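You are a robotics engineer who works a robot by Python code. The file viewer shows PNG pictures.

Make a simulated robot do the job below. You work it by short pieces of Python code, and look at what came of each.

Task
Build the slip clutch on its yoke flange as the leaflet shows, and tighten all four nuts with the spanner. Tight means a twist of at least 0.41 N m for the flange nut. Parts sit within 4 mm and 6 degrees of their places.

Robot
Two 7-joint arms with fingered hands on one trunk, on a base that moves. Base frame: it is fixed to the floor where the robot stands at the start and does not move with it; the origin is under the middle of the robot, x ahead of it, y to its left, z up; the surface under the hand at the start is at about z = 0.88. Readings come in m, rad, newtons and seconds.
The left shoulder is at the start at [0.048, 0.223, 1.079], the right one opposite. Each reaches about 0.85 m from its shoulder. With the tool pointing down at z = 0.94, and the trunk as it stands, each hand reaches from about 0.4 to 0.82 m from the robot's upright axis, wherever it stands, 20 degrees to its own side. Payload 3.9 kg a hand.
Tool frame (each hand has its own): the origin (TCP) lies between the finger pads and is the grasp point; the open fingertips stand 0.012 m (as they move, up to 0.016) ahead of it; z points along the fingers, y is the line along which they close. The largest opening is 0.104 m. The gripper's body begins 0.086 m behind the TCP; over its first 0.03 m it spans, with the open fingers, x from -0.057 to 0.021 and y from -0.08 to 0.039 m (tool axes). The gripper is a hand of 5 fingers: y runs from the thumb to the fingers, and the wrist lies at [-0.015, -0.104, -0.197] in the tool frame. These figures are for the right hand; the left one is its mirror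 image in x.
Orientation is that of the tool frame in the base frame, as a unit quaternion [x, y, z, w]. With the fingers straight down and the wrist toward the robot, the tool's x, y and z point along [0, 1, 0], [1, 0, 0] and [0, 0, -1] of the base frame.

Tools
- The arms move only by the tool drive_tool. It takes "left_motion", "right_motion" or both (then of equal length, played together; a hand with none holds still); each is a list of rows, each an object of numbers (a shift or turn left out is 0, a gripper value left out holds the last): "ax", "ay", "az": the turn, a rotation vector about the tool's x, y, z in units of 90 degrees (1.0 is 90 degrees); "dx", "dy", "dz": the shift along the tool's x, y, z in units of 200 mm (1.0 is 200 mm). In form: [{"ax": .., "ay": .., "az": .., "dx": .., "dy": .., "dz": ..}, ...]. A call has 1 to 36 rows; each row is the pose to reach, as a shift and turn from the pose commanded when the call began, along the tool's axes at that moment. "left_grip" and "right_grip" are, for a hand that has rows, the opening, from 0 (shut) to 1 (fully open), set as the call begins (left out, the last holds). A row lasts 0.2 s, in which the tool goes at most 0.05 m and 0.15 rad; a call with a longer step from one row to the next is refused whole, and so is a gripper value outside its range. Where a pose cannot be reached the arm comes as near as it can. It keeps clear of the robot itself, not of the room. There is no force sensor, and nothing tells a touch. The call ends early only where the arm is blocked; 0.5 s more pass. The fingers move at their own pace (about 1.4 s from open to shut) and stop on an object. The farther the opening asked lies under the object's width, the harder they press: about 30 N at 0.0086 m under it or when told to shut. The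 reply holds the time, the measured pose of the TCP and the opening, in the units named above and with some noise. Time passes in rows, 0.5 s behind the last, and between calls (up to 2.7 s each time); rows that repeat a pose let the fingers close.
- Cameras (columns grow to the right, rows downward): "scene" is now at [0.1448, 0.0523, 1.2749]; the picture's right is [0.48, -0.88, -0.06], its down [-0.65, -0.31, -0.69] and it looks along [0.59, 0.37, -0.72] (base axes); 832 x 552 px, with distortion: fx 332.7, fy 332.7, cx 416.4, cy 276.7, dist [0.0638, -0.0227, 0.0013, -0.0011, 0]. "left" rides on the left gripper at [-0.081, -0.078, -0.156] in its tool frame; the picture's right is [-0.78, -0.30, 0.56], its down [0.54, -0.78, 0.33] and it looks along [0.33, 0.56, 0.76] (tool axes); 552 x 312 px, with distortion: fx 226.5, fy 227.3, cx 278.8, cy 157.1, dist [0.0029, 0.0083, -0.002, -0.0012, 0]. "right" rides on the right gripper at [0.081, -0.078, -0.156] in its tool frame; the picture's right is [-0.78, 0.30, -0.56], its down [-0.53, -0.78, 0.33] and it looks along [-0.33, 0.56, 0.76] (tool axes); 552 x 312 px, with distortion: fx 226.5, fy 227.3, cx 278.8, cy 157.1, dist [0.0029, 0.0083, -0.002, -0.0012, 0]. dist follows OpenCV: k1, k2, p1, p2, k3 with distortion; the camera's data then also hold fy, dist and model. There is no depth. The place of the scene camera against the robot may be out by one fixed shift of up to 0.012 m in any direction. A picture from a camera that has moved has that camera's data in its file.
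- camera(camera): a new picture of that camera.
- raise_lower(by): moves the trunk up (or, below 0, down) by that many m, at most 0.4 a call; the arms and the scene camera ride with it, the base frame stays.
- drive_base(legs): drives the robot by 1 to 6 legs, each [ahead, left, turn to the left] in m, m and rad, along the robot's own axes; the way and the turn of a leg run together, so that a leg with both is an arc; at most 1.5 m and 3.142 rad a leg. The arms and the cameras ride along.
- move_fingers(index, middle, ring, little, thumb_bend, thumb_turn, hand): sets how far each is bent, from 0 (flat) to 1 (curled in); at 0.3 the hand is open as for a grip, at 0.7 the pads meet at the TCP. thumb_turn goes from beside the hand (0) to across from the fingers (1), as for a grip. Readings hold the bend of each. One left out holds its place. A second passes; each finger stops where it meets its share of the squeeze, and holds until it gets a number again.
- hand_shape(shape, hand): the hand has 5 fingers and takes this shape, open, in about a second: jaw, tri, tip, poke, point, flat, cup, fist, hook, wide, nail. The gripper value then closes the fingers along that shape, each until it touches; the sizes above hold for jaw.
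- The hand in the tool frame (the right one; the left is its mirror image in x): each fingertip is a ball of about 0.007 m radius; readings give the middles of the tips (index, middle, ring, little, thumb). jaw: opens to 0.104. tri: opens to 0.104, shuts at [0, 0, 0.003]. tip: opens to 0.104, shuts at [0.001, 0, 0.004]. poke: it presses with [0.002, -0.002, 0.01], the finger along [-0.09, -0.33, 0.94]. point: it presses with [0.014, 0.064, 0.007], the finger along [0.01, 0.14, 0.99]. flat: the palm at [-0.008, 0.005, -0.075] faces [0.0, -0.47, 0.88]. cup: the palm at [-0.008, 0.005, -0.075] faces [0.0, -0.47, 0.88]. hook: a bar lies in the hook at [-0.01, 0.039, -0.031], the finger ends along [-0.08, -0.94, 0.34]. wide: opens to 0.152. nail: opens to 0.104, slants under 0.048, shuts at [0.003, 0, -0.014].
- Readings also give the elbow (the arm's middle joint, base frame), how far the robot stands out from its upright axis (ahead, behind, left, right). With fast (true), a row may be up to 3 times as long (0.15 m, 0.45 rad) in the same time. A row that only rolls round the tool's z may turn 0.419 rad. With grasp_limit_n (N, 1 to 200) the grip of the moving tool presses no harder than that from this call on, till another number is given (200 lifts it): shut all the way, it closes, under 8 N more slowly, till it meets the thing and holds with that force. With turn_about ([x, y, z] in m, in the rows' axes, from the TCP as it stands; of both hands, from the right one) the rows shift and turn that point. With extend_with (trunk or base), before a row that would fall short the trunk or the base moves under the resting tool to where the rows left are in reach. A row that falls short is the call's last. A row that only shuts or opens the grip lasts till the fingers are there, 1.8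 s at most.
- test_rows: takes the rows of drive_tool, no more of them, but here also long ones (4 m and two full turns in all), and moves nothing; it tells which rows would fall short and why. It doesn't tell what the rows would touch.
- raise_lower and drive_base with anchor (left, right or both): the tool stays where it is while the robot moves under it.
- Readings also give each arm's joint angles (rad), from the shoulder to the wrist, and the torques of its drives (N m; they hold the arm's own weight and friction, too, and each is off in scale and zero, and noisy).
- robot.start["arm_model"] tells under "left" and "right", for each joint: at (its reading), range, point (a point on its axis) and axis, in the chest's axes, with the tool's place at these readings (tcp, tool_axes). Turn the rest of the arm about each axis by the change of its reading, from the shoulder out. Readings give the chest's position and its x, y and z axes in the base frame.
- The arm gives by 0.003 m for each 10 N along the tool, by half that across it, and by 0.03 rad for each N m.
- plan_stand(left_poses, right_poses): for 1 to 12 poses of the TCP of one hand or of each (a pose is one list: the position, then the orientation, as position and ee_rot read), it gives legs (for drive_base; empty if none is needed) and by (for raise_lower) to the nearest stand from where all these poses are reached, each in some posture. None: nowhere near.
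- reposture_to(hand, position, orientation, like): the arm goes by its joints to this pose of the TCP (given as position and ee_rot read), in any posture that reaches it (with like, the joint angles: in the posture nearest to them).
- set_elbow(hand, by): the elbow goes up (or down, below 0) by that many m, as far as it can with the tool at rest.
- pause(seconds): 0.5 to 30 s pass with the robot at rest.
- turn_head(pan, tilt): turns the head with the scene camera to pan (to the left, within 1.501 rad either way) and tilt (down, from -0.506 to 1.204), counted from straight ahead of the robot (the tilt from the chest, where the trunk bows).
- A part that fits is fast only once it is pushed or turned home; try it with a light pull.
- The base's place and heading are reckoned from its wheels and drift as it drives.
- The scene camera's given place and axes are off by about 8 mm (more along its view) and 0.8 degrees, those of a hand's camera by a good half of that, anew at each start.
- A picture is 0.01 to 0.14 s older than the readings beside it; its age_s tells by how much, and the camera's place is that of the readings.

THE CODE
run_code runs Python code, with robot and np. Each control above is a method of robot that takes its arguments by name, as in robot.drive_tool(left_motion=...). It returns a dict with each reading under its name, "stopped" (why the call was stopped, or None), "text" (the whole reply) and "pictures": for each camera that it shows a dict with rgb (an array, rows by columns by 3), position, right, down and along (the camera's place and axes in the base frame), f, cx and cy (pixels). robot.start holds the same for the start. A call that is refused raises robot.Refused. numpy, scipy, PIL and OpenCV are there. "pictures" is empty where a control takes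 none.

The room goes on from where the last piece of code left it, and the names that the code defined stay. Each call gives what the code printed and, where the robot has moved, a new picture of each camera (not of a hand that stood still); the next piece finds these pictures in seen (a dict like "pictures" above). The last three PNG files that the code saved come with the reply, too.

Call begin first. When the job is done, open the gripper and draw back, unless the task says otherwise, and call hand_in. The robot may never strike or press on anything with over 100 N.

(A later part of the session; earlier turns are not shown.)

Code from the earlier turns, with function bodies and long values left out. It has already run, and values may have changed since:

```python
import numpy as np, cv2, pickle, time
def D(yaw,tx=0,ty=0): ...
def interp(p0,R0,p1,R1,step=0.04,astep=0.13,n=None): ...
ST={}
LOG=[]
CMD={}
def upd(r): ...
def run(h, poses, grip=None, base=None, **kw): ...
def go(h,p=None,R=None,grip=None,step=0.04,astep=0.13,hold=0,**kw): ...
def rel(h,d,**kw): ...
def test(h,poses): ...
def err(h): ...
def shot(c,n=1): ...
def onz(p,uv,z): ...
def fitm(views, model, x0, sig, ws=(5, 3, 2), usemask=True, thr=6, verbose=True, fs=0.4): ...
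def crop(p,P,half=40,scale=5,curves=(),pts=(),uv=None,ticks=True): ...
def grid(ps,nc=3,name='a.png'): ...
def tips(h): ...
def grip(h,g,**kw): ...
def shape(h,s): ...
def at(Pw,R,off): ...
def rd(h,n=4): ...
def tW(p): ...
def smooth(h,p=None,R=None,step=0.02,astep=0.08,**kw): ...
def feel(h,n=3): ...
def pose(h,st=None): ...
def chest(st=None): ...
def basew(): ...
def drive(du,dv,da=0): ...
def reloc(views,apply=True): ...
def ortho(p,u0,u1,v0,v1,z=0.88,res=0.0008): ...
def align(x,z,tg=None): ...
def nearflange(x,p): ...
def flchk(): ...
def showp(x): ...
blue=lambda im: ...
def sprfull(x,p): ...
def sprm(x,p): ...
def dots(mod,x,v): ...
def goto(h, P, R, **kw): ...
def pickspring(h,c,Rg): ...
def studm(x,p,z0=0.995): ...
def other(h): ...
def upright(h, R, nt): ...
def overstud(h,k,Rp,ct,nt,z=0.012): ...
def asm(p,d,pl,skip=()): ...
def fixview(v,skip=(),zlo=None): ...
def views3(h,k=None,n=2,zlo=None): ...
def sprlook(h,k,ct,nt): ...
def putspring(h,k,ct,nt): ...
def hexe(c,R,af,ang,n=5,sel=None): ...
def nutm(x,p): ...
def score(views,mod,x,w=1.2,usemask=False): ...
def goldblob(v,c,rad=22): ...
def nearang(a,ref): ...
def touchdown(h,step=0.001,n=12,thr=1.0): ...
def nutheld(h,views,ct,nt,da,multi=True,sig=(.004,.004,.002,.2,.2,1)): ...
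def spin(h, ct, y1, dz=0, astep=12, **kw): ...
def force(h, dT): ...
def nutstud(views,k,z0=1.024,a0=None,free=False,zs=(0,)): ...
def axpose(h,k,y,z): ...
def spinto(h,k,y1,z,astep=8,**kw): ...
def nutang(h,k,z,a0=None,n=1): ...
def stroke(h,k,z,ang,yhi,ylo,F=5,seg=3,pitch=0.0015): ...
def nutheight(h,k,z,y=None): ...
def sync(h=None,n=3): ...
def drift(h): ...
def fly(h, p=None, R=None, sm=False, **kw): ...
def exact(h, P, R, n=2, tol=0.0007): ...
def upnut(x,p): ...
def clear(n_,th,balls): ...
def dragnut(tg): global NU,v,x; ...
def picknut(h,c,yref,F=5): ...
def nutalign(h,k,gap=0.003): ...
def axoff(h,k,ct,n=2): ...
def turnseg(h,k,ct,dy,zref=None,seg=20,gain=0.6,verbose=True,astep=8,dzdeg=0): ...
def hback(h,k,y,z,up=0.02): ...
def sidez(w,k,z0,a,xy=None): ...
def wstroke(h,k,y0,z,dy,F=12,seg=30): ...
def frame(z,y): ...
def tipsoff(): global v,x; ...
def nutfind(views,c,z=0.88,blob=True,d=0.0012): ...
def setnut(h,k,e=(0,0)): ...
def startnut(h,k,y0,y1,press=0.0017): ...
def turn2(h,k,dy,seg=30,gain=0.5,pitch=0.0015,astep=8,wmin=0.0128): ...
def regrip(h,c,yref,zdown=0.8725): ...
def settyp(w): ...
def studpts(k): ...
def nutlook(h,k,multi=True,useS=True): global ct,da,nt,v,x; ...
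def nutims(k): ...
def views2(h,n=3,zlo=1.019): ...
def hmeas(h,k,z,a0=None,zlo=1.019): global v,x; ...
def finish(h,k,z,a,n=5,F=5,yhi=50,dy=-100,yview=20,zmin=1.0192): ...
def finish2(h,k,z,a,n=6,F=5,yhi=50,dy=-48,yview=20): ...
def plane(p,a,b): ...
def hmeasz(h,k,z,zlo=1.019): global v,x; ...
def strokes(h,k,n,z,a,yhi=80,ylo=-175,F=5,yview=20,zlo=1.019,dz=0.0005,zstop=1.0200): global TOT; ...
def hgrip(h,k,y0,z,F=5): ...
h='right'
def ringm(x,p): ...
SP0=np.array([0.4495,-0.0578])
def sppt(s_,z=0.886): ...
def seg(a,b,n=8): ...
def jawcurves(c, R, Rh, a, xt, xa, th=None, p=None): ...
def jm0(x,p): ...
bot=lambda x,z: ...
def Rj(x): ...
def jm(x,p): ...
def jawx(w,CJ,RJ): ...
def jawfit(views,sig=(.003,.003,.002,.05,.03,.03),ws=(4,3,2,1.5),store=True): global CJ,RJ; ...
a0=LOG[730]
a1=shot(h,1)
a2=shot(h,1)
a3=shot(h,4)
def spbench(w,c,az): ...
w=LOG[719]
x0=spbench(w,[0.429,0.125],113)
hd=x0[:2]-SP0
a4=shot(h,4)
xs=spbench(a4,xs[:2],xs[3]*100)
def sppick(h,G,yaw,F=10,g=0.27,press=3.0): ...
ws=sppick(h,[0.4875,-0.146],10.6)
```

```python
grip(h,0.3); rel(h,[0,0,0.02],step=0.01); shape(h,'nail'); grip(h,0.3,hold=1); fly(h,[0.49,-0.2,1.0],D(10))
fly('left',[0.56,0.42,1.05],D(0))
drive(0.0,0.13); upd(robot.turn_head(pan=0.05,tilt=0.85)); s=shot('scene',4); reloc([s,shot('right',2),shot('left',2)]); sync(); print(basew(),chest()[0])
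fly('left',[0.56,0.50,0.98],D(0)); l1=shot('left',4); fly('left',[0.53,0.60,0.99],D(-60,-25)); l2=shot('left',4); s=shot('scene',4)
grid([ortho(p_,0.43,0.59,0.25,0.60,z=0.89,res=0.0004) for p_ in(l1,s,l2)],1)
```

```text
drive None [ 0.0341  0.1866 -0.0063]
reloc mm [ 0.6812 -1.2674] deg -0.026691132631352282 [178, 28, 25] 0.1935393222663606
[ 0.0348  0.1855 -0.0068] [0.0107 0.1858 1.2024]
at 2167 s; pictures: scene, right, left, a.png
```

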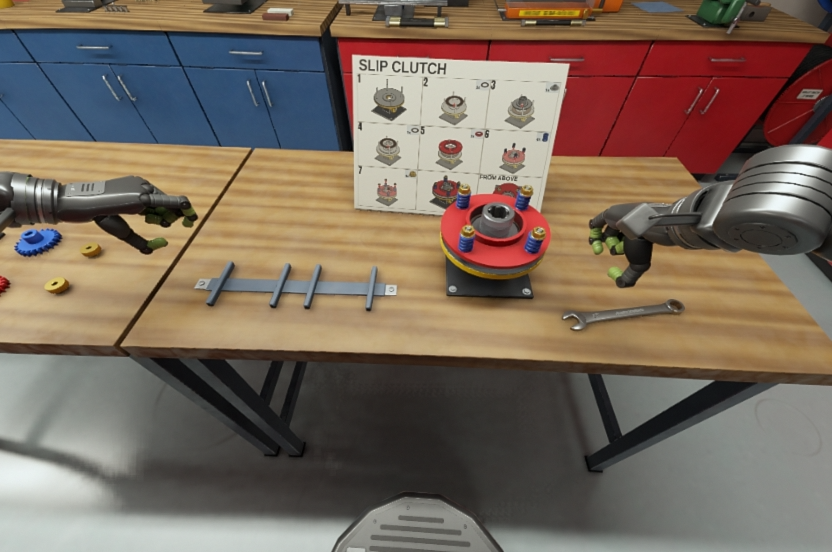

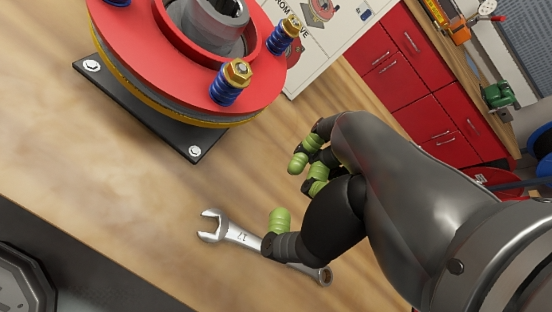

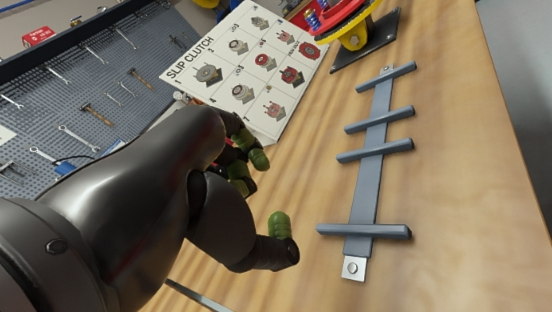

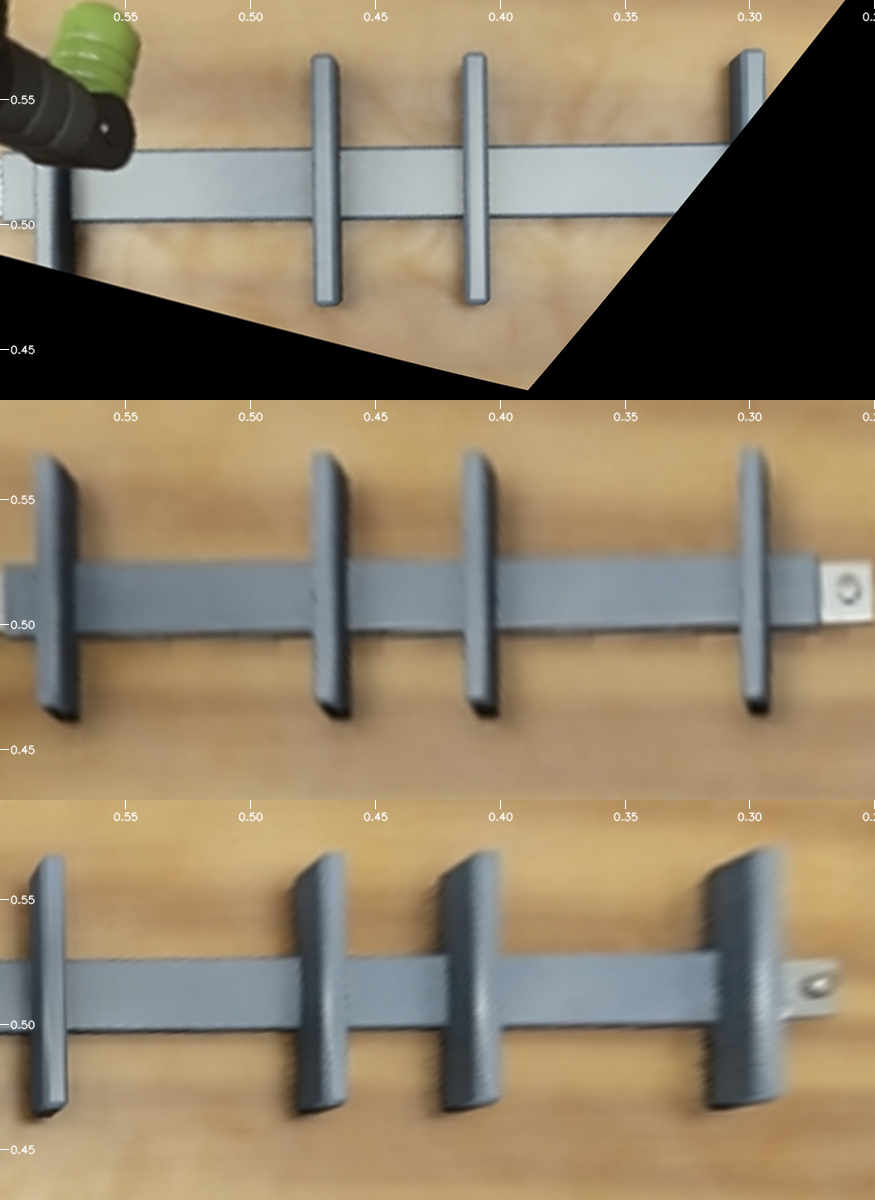

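```python
def spnail(h,cj,az,L=0.080,F=9,zs=0.887):
    # look, then nail-pinch the handle L behind the head's centre
    yaw=az-107.6; Rg=D(yaw); off=np.array([0.003,-0.001,0]); d=np.array([-np.sin(np.radians(yaw)),np.cos(np.radians(yaw))])
    G=np.array(cj[:2])-L*d; grip(h,0.3,grasp_limit_n=F); Pg=at([*G,0.89],Rg,off); fly(h,Pg+[0,0,0.02],Rg,step=0.02); go(h,Pg,Rg,step=0.006); exact(h,Pg,Rg,1)
    w=shot(h,3); xs=spbench(w,cj,az); yaw=xs[3]*100-107.6; Rg=D(yaw); d=np.array([-np.sin(np.radians(yaw)),np.cos(np.radians(yaw))]); G=xs[:2]-L*d+0.001*Rg[:2,1]
    Pg=at([*G,0.877],Rg,off); go(h,Pg,Rg,step=0.004); print(exact(h,Pg,Rg,2))
    for i in range(12):
        rel(h,[0,0,-0.001]); P,T=feel(h,2)
        if P[2]<0.8715 or err(h)[0][2]>3.2: break
    print('down',P,err(h)[0]); return xs
PATH=[([0.487,-0.14,0.887],8),([0.42,-0.06,0.887],2),([0.42,0.14,0.89],0),([0.43,0.22,0.91],0),([0.515,0.359,0.905],0),([0.515,0.359,0.885],0)]
fly(h,[0.49,-0.15,0.95],D(10)); print(test(h,[(np.array(p_),D(y_)) for p_,y_ in PATH])[:300])
xs=spnail(h,[0.4705,-0.063],118.2)
grip(h,0.0,grasp_limit_n=8,hold=2); print(ST['right_width']); a1=shot(h,1); rel(h,[0,0,0.016],step=0.008); a2=shot(h,1); print(ST['right_width'],pose(h)[0],(tips(h)[[0,4]]*1000).round(1).tolist())
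grid([crop(w_,None,(130,85),2.5,uv=(260,180)) for w_ in(a1,a2)],2)
```

```text
every row is in reach
right fingertips at the last pose, as now bent (base frame): [[0.409, 0.498, 0.899], [0.386, 0.48, 0.932], [0.388, 0.464, 0.94], [0.39, 0.452, 0.947], [0.364, 0.485, 0.9]]
spanner [ 0.4697 -0.0623  0.887   1.192 ] sc 47
[-0.1  0.  -0.6]
down [ 0.4892 -0.1436  0.8724] [ 0.712 -0.416  3.8  ]
0.0193
0.0106 [ 0.4878 -0.1431  0.8829] [[3.7, 11.1, -13.4], [3.0, -17.3, -13.5]]
at 2182 s; pictures: scene, right, a.png
```

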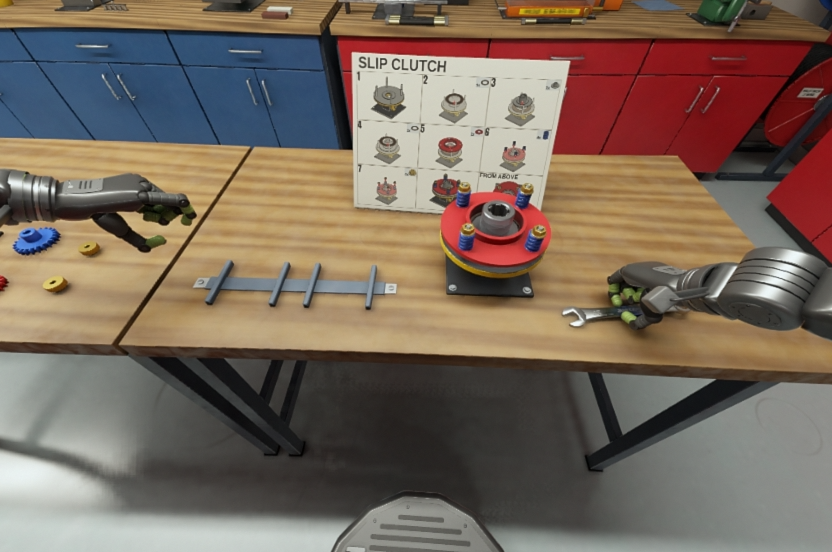

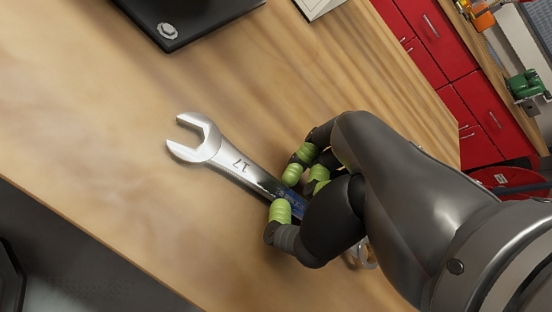

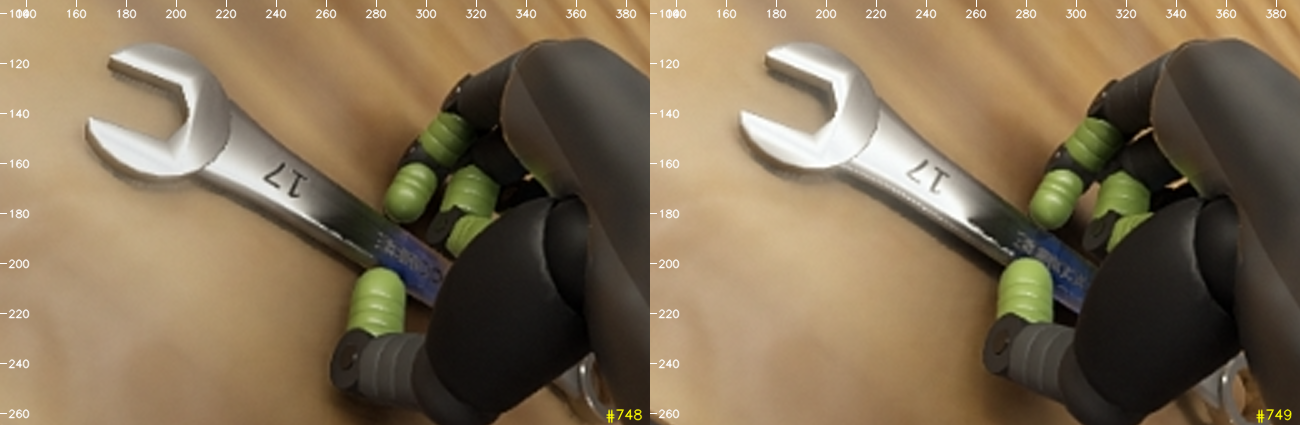

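```python
sync(h); go(h,CMD[h][0]+[0,0,-0.006],step=0.004); grip(h,0.3,hold=1); rel(h,[0,0,0.015],step=0.008)
w=shot(h,3); xs=spbench(w,xs[:2],116)
xs=spnail(h,xs[:2],xs[3]*100); rel(h,[0,0,0.002])
grip(h,0.0,grasp_limit_n=6,hold=3); print(ST['right_width']); grip(h,0.0,grasp_limit_n=10,hold=1); print(ST['right_width']); a1=shot(h,1); rel(h,[0,0,0.016],step=0.008); a2=shot(h,1); print(ST['right_width'],pose(h)[0],(tips(h)[[0,4]]*1000).round(1).tolist())
grid([crop(w_,None,(130,85),2.5,uv=(260,180)) for w_ in(a1,a2)],2)
```

```text
spanner [ 0.4725 -0.0619  0.887   1.1685] sc 47
spanner [ 0.4719 -0.0608  0.887   1.1691] sc 48
[-0.   0.5  0.7]
down [ 0.4887 -0.1424  0.8739] [1.376 0.432 3.6  ]
0.0134
0.0127
0.0118 [ 0.487  -0.1423  0.8869] [[2.5, 11.8, -14.2], [2.8, -15.2, -15.0]]
at 2197 s; pictures: scene, right, a.png
```

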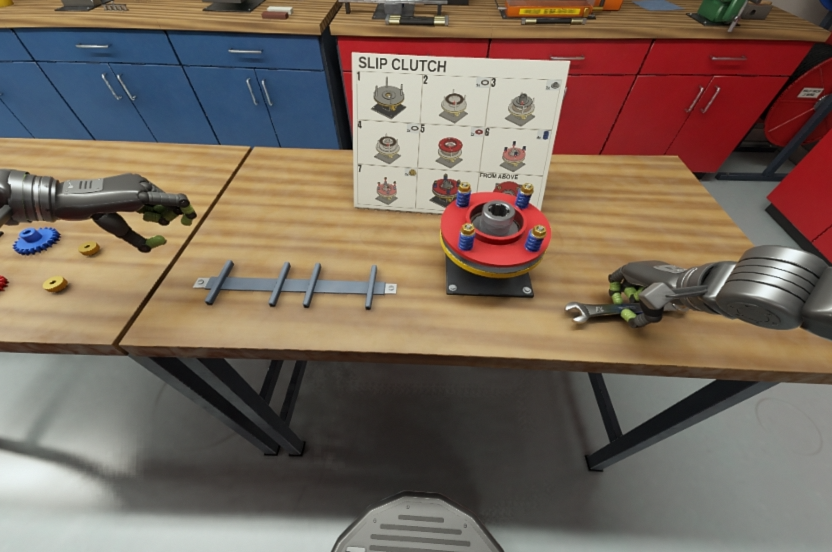

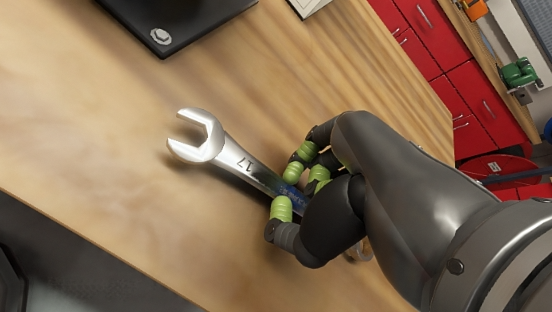

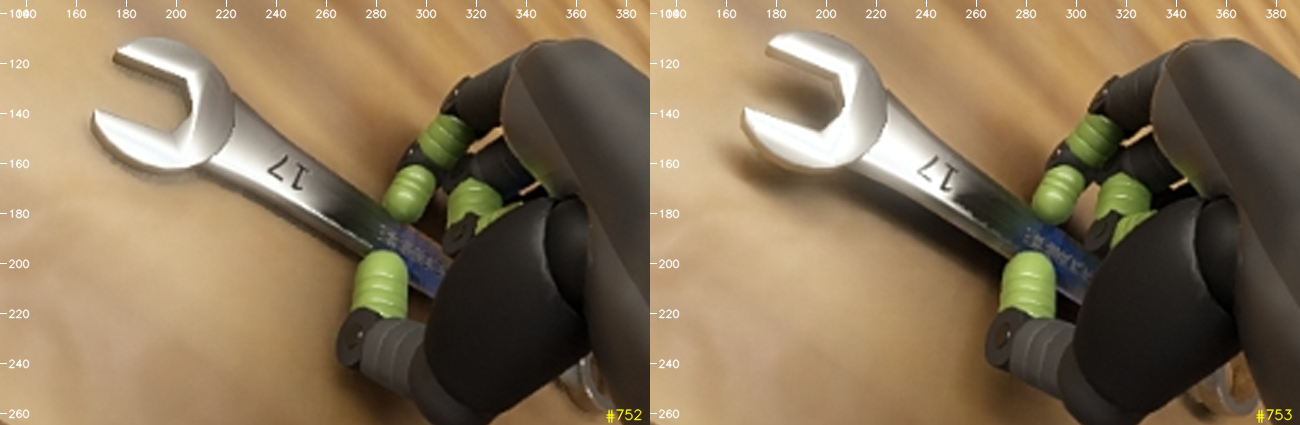

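```python
def pathrun(h,pts,step=0.02,**kw):
    p0,R0=CMD[h]; ps=[]
    for p_,R_ in pts: ps+=interp(p0,R0,np.array(p_,float),R_,step,0.1); p0,R0=ps[-1]
    return run(h,ps,**kw)
ims=[]
pathrun(h,[([0.478,-0.135,0.892],D(8)),([0.42,-0.07,0.893],D(3)),([0.42,0.13,0.895],D(0))]); ims.append(shot(h,1)); print(ST['right_width'],err(h))
if ST['right_width']>0.005:
    pathrun(h,[([0.425,0.17,0.912],D(0)),([0.435,0.24,0.915],D(0)),([0.515,0.359,0.91],D(0))]); ims.append(shot(h,1)); print(ST['right_width'],err(h))
    go(h,[0.515,0.359,0.8875],step=0.006); ims.append(shot(h,1)); l1=shot('left',1); print(ST['right_width'],err(h))
grid([crop(w_,None,(130,85),2.5,uv=(260,180)) for w_ in ims]+[crop(l1,[0.515,0.38,0.9],(65,42),5)],2)
```

```text
0.0118 (array([ 2.366 , -0.9616,  1.1   ]), array([ 0.0229,  0.1604, -0.2527]))
0.0095 (array([ 2.2009,  1.9612, -2.2   ]), array([-0.0688,  0.0917, -0.1612]))
0.0091 (array([2.1689, 1.1372, 2.    ]), array([ 0.0229,  0.1605, -0.1612]))
at 2206 s; pictures: scene, right, a.png
```

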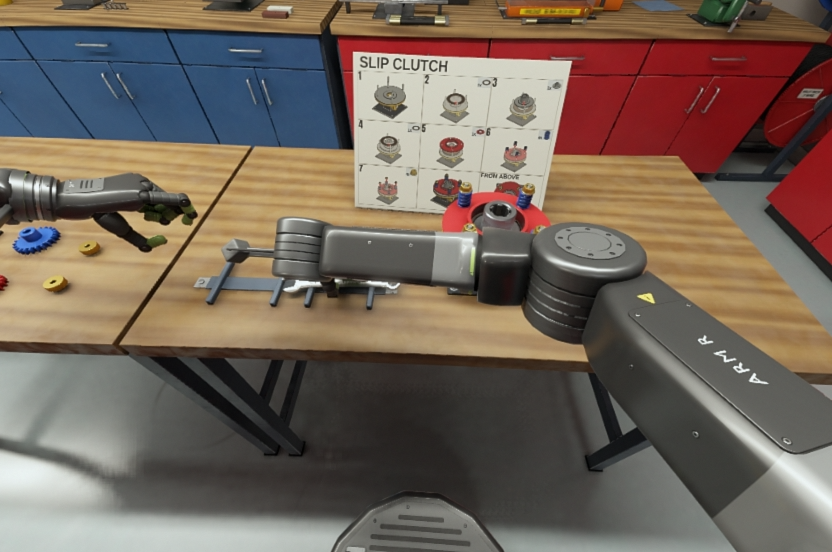

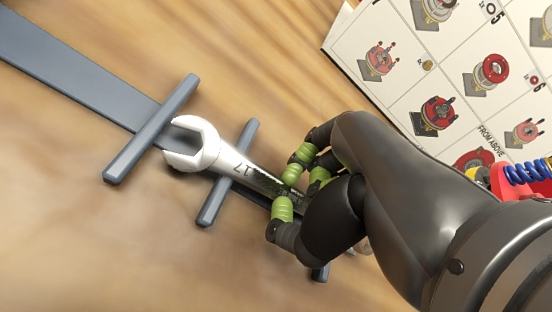

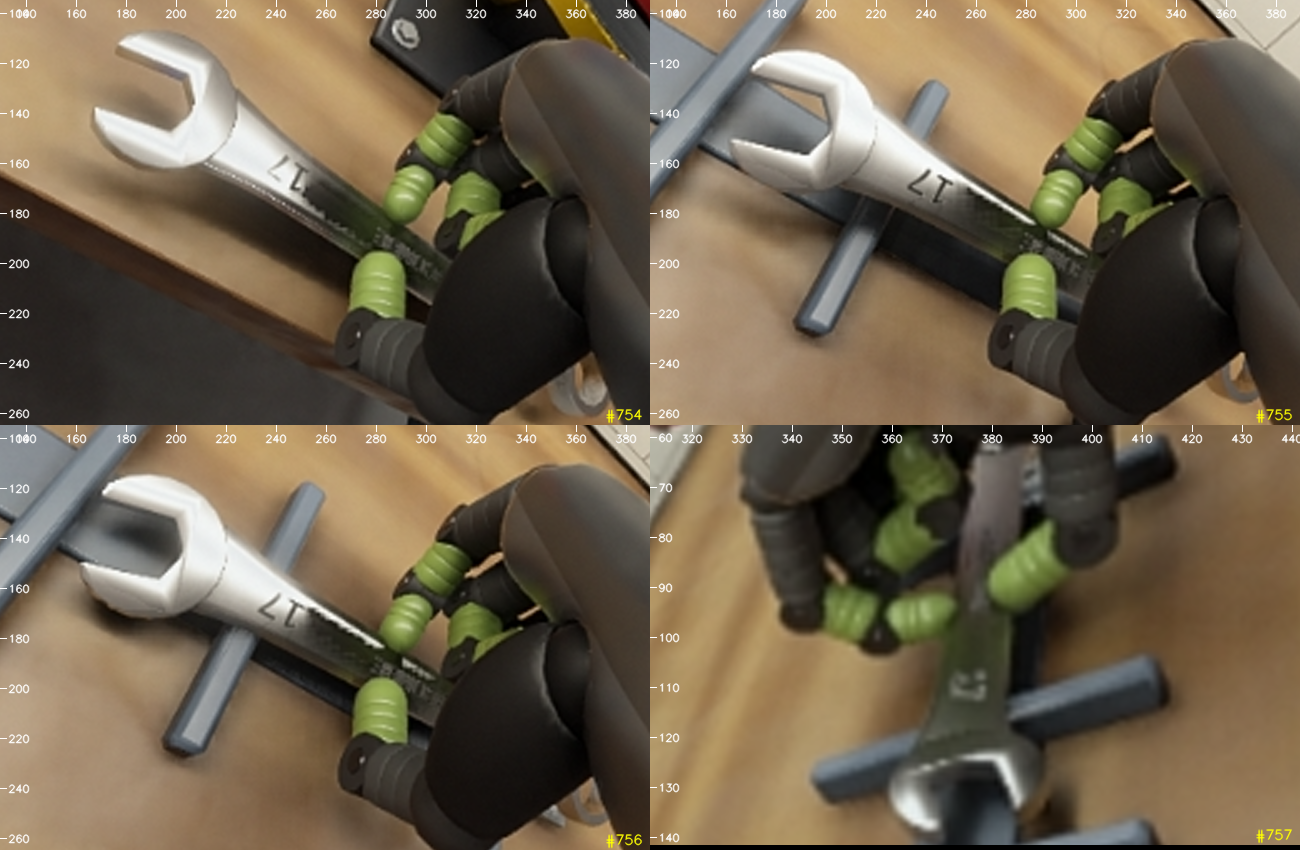

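```python
rel(h,[0,0,-0.002]); grip(h,0.3,hold=1); sync(h); rel(h,[0,0,0.045],step=0.01); shape(h,'tri'); grip(h,0.3,hold=1)
w=shot(h,4); l1=shot('left',4); s=shot('scene',3)
def spfit(views,c,az,z,sig=(.01,.01,.003,.2,.05,.05)):
    best=None
    for dx,dy in((0,0),(.003,0),(-.003,0),(0,.003),(0,-.003)):
        x=fitm(views,jm,[c[0]+dx,c[1]+dy,z,az/100,0,0],sig,ws=(4,3,2,1.5),usemask=False,verbose=False); sc=score(views,jm,x)
        if best is None or sc>best[0]: best=(sc,x)
    print('spanner',best[1],'sc %.0f'%best[0]); return best[1]
xs=spfit([w,l1],[0.516,0.442],105,0.898)
grid([crop(w,xs[:3]+[0,-0.03,0],(70,50),5,dots(jm,xs,w)),crop(l1,xs[:3]+[0,-0.03,0],(70,50),5,dots(jm,xs,l1))],2); grid([ortho(w,0.47,0.56,0.22,0.48,z=0.898,res=0.00022)],1,'b.png')
```

```text
spanner [ 0.5119  0.4436  0.9005  1.0919 -0.008   0.0015] sc 95
at 2213 s; pictures: scene, right, a.png, b.png
```

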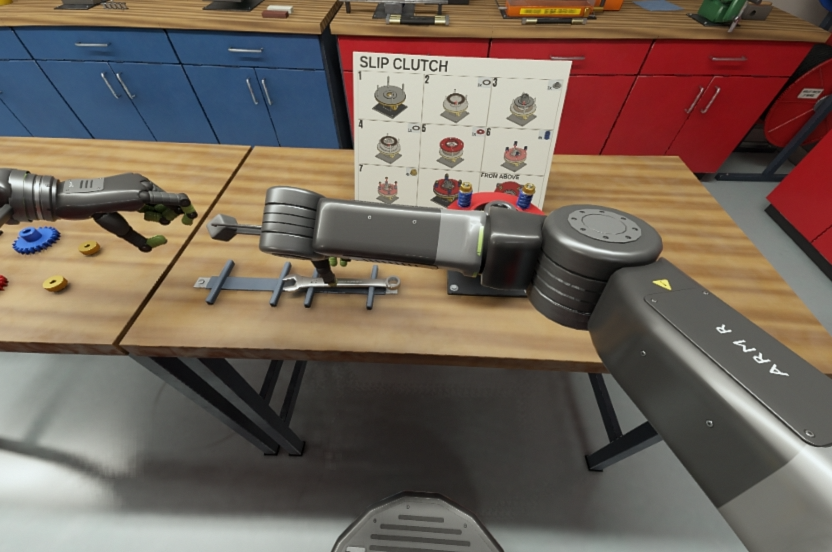

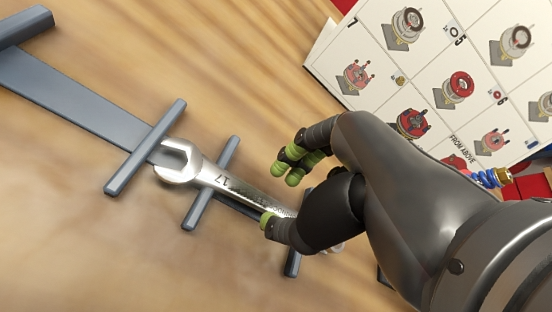

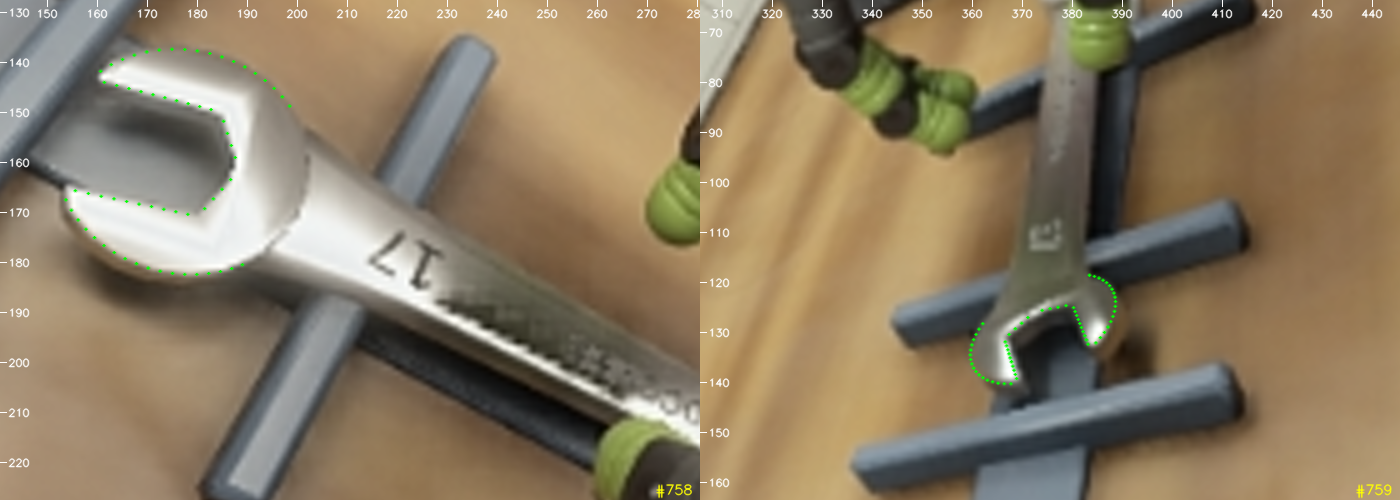

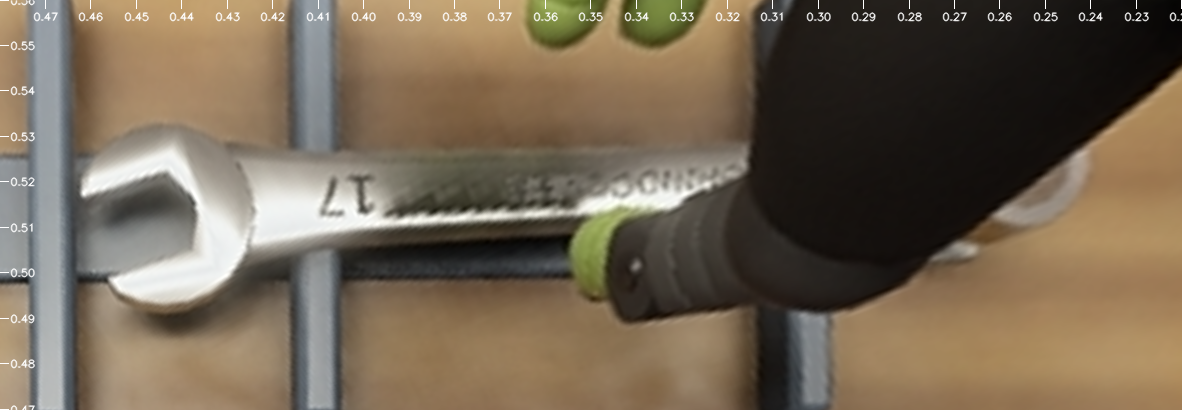

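```python
def sptri(h,xs,zb,L=0.082,F=5):
    yaw=xs[3]*100-108.0; Rg=D(yaw,-2); off=np.array([0,0,0.0035]); d=np.array([-np.sin(np.radians(yaw)),np.cos(np.radians(yaw))]); G=xs[:2]-L*d+0.003*D(yaw)[:2,1]
    grip(h,0.28,grasp_limit_n=F); Pg=at([*G,zb],Rg,off); fly(h,Pg+[0,0,0.014],Rg,step=0.01); go(h,Pg,Rg,step=0.004); print(exact(h,Pg,Rg,3,tol=0.0009))
    w0=shot(h,3); print(tW(w0)[[0,1,4]].round(4)); grip(h,0.0,grasp_limit_n=F,hold=3); w1=shot(h,3); print(ST[h+'_width'],(tips(h)[[0,1,4]]*1000).round(1).tolist()); return [w0,w1]
ws=sptri(h,xs,0.8958); l1=shot('left',3)
grip(h,0.0,grasp_limit_n=15,hold=3); ws.append(shot(h,3)); print(ST[h+'_width'],(tips(h)[[0,1,4]]*1000).round(1).tolist()); l2=shot('left',3)
grid([crop(w_,None,(110,70),2.7,uv=(255,175)) for w_ in ws]+[crop(l2,[0.517,0.37,0.9],(50,32),6)],2)
```

```text
[-1.2 -0.9 -0.1]
[[0.5396 0.3726 0.8958]
 [0.5399 0.3541 0.8963]
 [0.4958 0.3621 0.8955]]
0.013 [[8.2, 13.0, 4.3], [-8.6, 12.8, 4.2], [0.3, -15.9, 3.2]]
0.0046 [[7.3, 5.1, 2.9], [-9.0, 5.5, 0.5], [1.1, -2.6, 0.3]]
at 2221 s; pictures: scene, right, a.png
```

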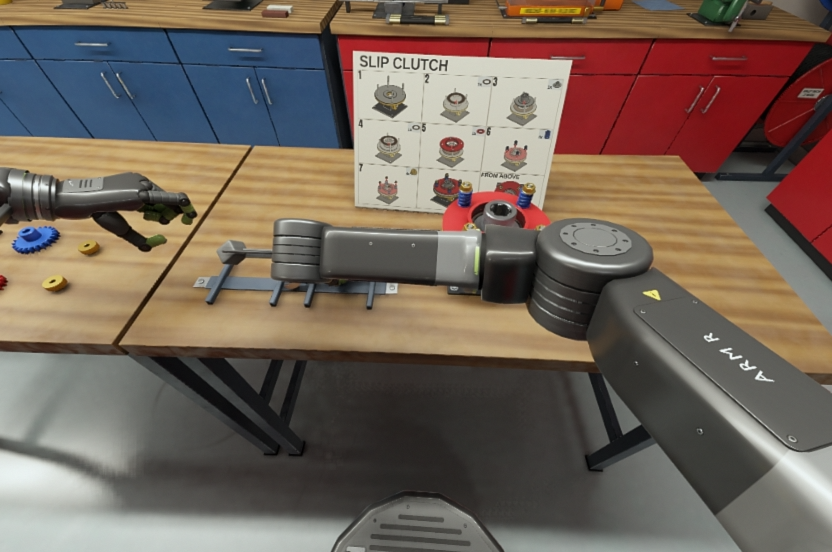

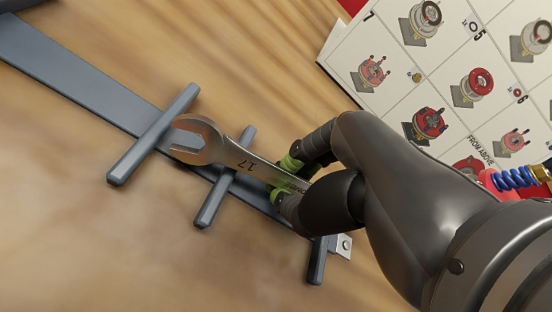

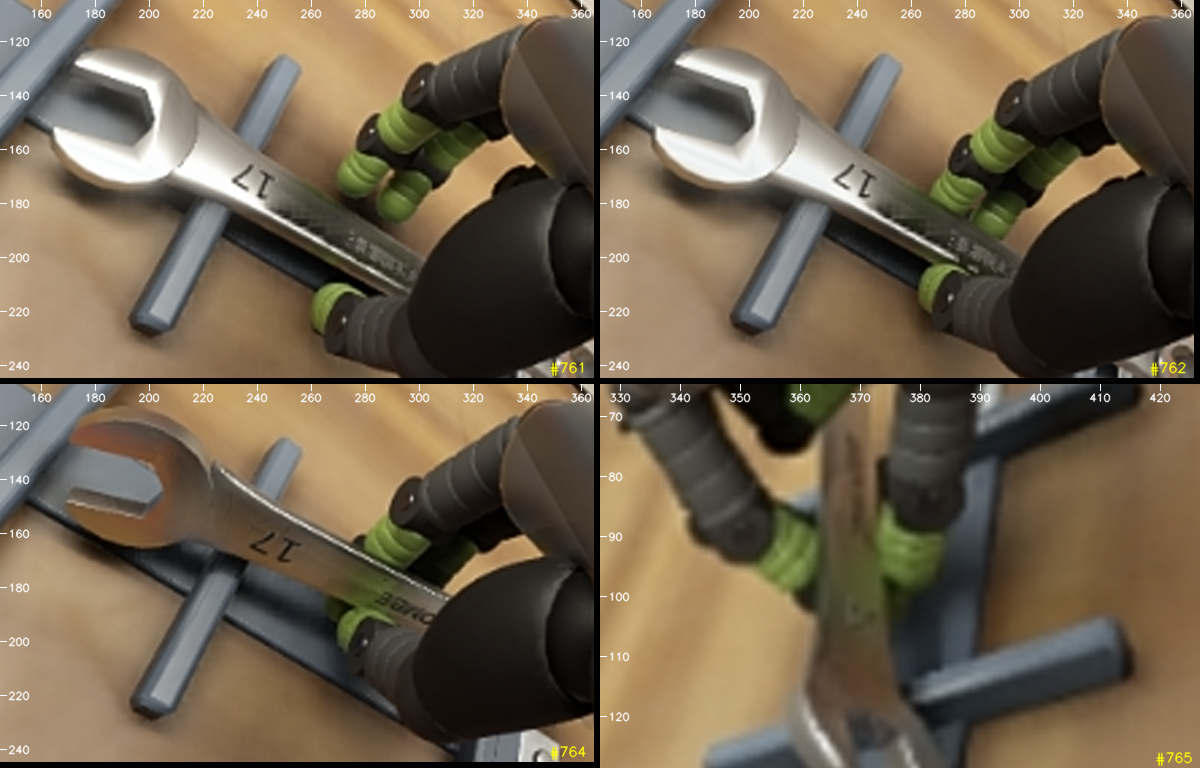

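```python
for g in(0.07,0.12,0.17,0.28): grip(h,g,grasp_limit_n=3)
w=shot(h,3); l1=shot('left',3); xs=spfit([w,l1],xs[:2],xs[3]*100,0.9)
grid([crop(w,None,(110,70),3,dots(jm,xs,w),uv=(255,175)),crop(l1,[0.517,0.39,0.9],(55,35),6,dots(jm,xs,l1))],2)
```

```text
spanner [ 0.5078  0.4434  0.8992  1.1594  0.0132 -0.0238] sc 99
at 2224 s; pictures: scene, right, a.png
```

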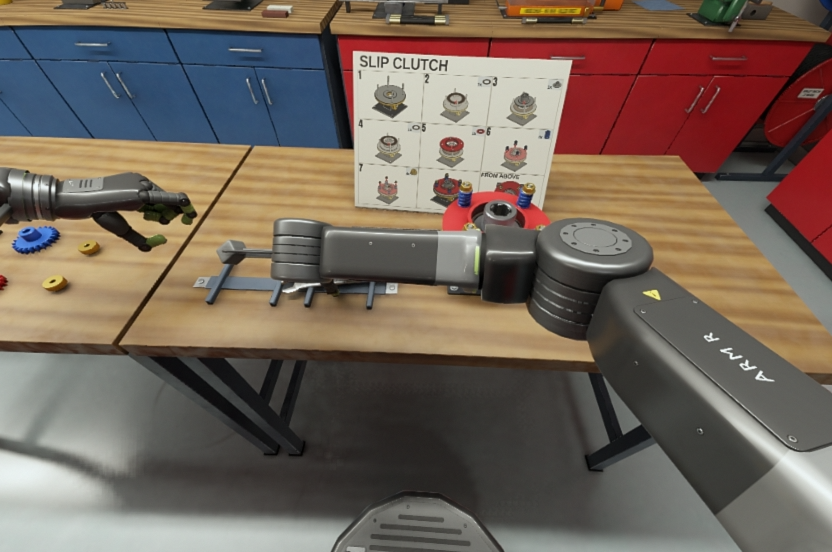

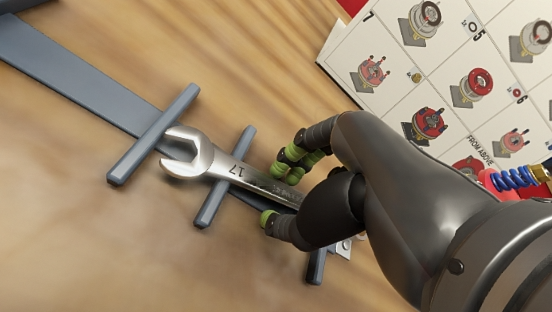

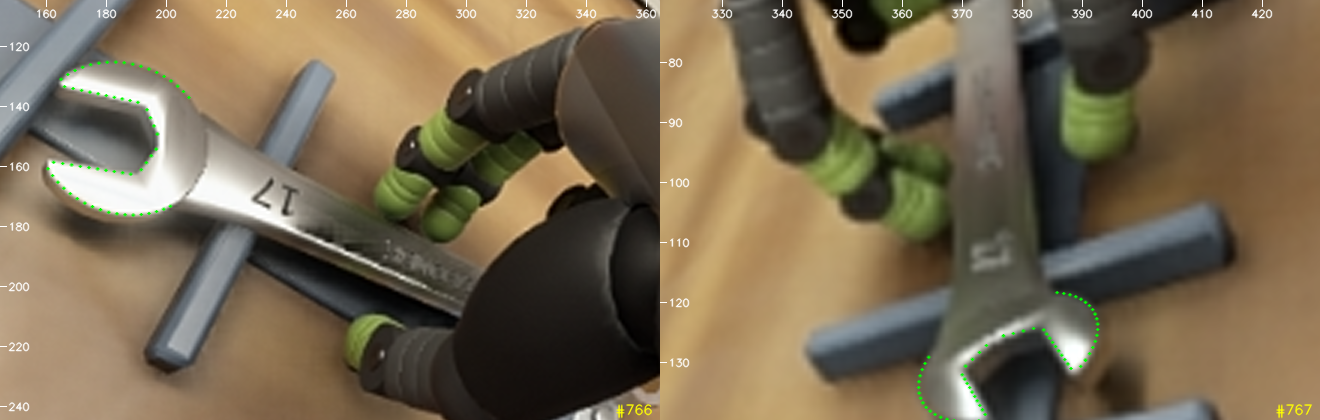

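```python
sync(h); rel(h,[0.002,0,0.016],step=0.006)
yaw=xs[3]*100-108.0; Rg=D(yaw,-2); off=np.array([0,0,0.0035]); d=np.array([-np.sin(np.radians(yaw)),np.cos(np.radians(yaw))]); G=xs[:2]-0.082*d+0.003*D(yaw)[:2,1]
Pg=at([*G,0.912],Rg,off); fly(h,Pg,Rg,step=0.006); ims=[]
for zb in(0.9025,0.9005,0.8985,0.8965):
    Pg=at([*G,zb],Rg,off); go(h,Pg,Rg,step=0.004); exact(h,Pg,Rg,3,tol=0.0008)
    grip(h,0.0,grasp_limit_n=3,hold=4); T,w_,P,R=rd(h,4); Tw=P+T@R.T; print(zb,'ball z',Tw[[0,1,4],2].round(4),'w %.4f'%w_,'gap %.1f'%(((T[0,1]+T[1,1])/2-T[4,1])*1000)); ims.append(shot(h,2)); grip(h,0.26,hold=1)
grid([crop(w_,None,(50,35),6,uv=(275,195)) for w_ in ims],2)
```

```text
0.9025 ball z [0.9031 0.9048 0.9053] w 0.0067 gap 18.3
0.9005 ball z [0.8994 0.9006 0.9005] w 0.0125 gap 28.7
0.8985 ball z [0.8997 0.8981 0.8994] w 0.0139 gap 29.3
0.8965 ball z [0.8953 0.8942 0.8946] w 0.0148 gap 29.5
at 2245 s; pictures: scene, right, a.png
```

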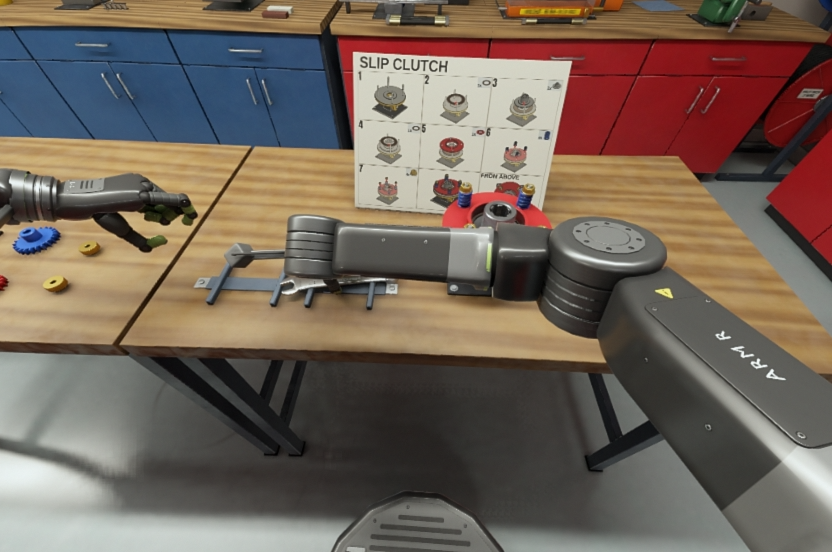

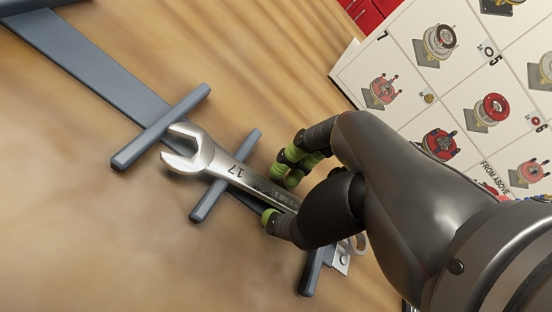

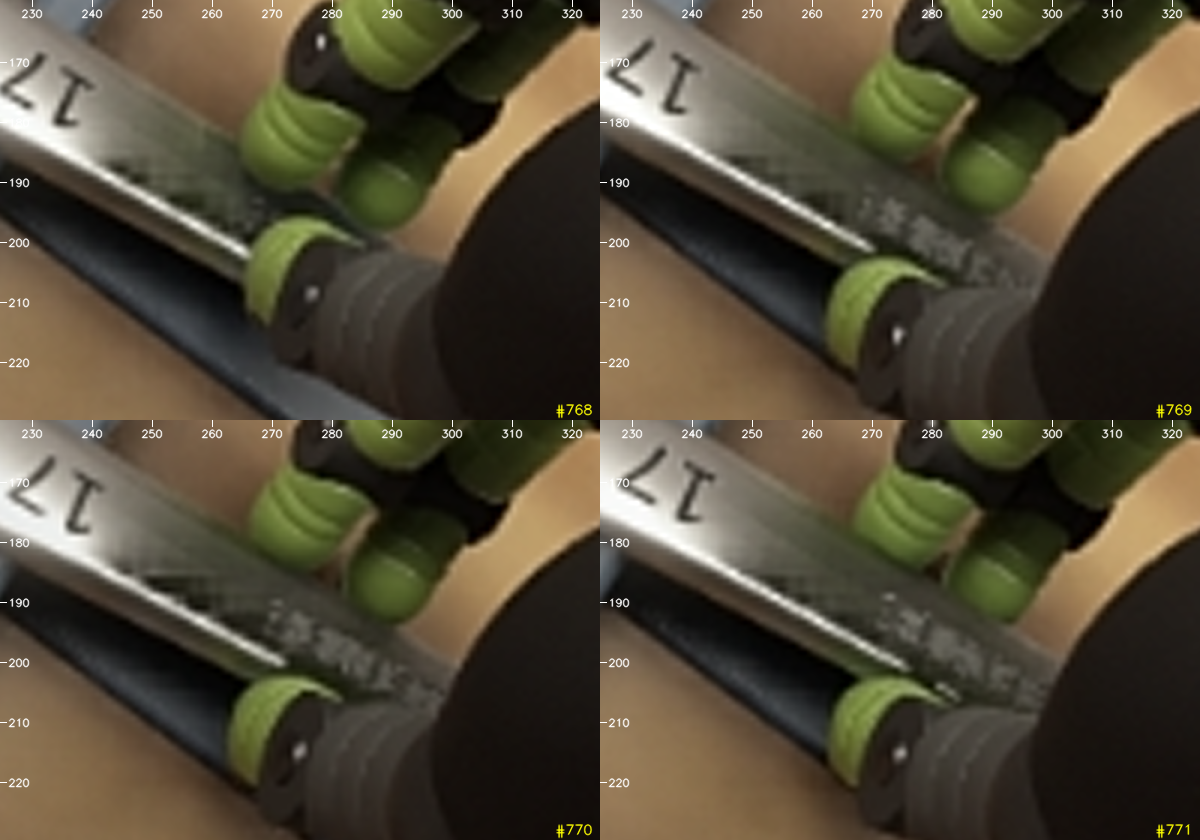

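```python
def hold(h,n=3,dt=4):
    out=[]
    for i in range(n):
        upd(robot.pause(seconds=dt)); w=shot(h,2); x=jawfit([w]); print('  w %.4f'%ST[h+'_width'],(tips(h)[[0,1,4]]*1000).round(1).tolist()); out.append(w)
    return out
Pg=at([*G,0.8969],Rg,off); go(h,Pg,Rg,step=0.004); print(exact(h,Pg,Rg,4,tol=0.0007))
grip(h,0.125,grasp_limit_n=7,hold=4); T,w_,P,R=rd(h,4); print((P+T@R.T)[[0,1,4],2].round(4),w_)
w=shot(h,3); xs=spfit([w],xs[:2],xs[3]*100,0.8995,sig=(.01,.01,1e-5,.2,1e-5,1e-5)); CJ=w['tR'].T@(xs[:3]-w['tp']); RJ=w['tR'].T@Rj(xs); print(CJ*1000)
rel(h,[0,0,0.012],step=0.004); w2=shot(h,2); jawfit([w2]); ws=[w,w2]+hold(h,2,6)
grid([crop(w_,None,(110,70),2.7,uv=(255,175)) for w_ in ws],2)
```

```text
[ 1.1 -0.9  1.3]
[0.8952 0.8957 0.895 ] 0.0157
spanner [ 0.5072  0.4447  0.8995  1.1609  0.     -0.    ] sc 45
[82.5376 -2.4256 -0.26  ]
jaw [ 0.5077  0.4439  0.9081  1.1431 -0.0634  0.0003] tool [82.4 -1.8  4. ] az-yaw 106.4 n [0.067 0.044] sc 44
jaw [ 0.5095  0.4439  0.9097  1.1203 -0.0371 -0.0559] tool [82.2 -0.1  2.4] az-yaw 104.1 n [ 0.048 -0.015] sc 45
  w 0.0144 [[8.4, 13.5, 2.7], [-9.5, 14.1, 3.6], [0.2, -15.4, 3.5]]
jaw [ 0.508   0.4436  0.9087  1.1417 -0.0276 -0.0508] tool [82.1 -1.7  3.4] az-yaw 106.3 n [ 0.038 -0.011] sc 44
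  w 0.0144 [[8.5, 14.2, 4.6], [-9.5, 14.1, 3.6], [0.2, -15.4, 3.5]]
at 2263 s; pictures: scene, right, a.png
```

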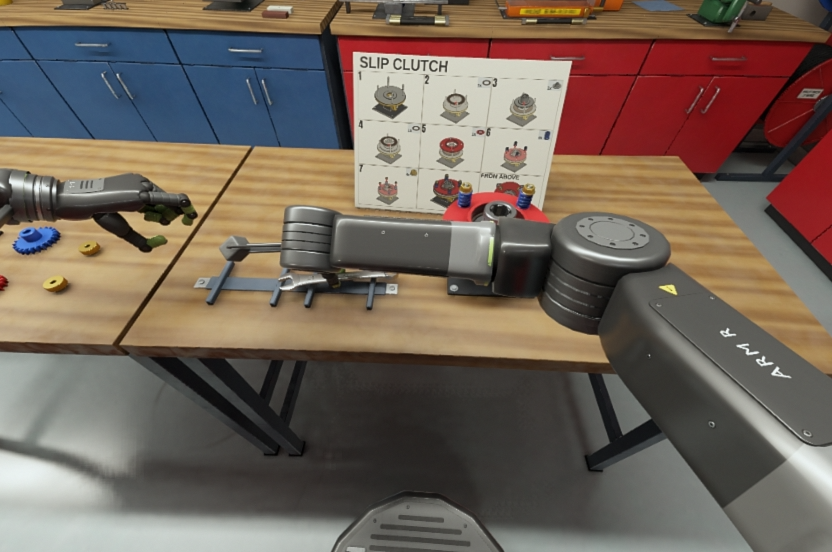

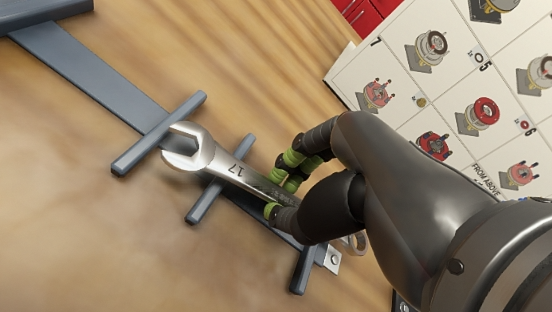

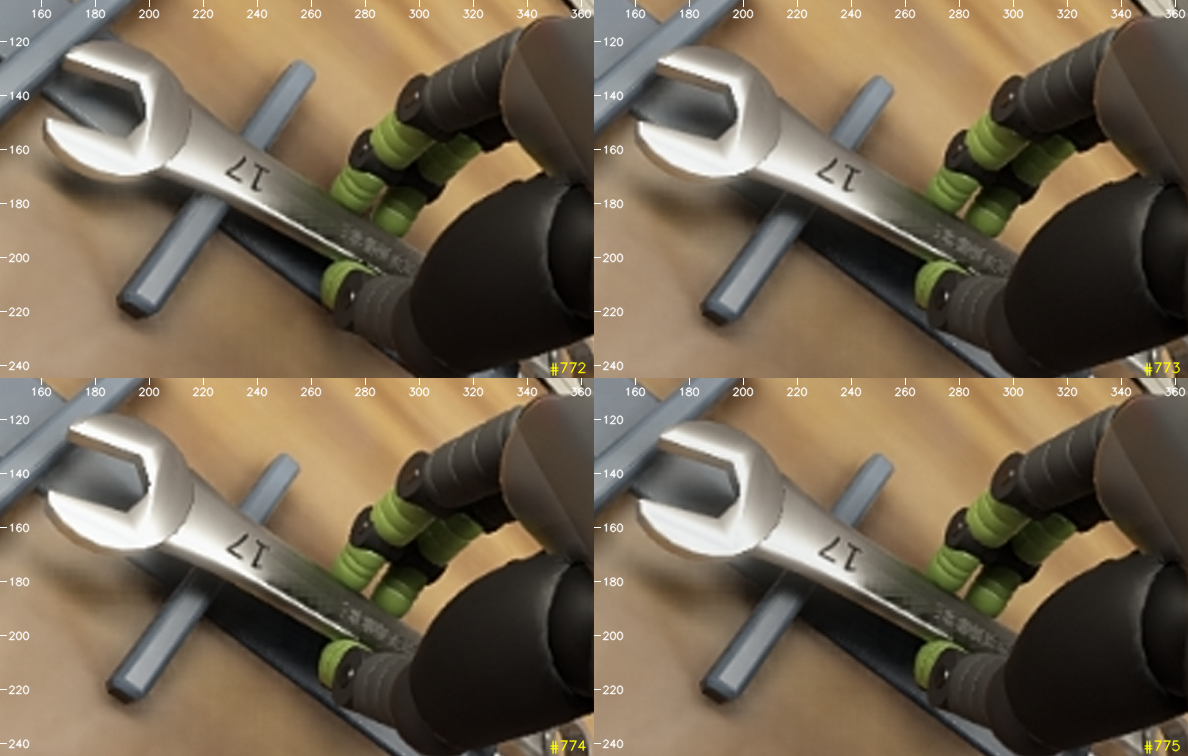

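```python
grip(h,None,grasp_limit_n=14) if False else go(h,grasp_limit_n=14); ims=[]
for i in range(3):
    upd(robot.pause(seconds=8)); w=shot(h,3); l1=shot('left',3); x=jawfit([w,l1]); print('  w %.4f'%ST[h+'_width'],(tips(h)[[0,1,4]]*1000).round(1).tolist()); ims+=[crop(w,None,(110,70),2.7,uv=(255,175)),crop(l1,[0.517,0.39,0.91],(55,35),5.4,dots(jm,x,l1))]
grid(ims,2)
```

```text
jaw [ 0.5034  0.4422  0.9114  1.1837  0.0099 -0.0053] tool [81.3 -6.2  0.5] az-yaw 110.5 n [-0.005  0.029] sc 84
  w 0.0144 [[7.5, 13.7, 3.0], [-9.5, 14.1, 3.6], [-1.5, -14.9, 3.4]]
jaw [ 0.5052  0.4434  0.9069  1.1598 -0.0644  0.0288] tool [82.2 -4.4  5. ] az-yaw 108.1 n [0.064 0.073] sc 83
  w 0.0136 [[8.9, 13.6, 3.7], [-9.1, 14.7, 4.6], [0.9, -15.8, 2.6]]
jaw [ 0.5099  0.4434  0.8994  1.1428  0.0078 -0.0056] tool [81.5  0.  13.1] az-yaw 106.4 n [-0.003  0.029] sc 92
  w 0.0112 [[8.9, 13.6, 3.7], [-9.3, 12.4, 3.5], [0.3, -13.7, 2.8]]
at 2287 s; pictures: scene, right, a.png
```

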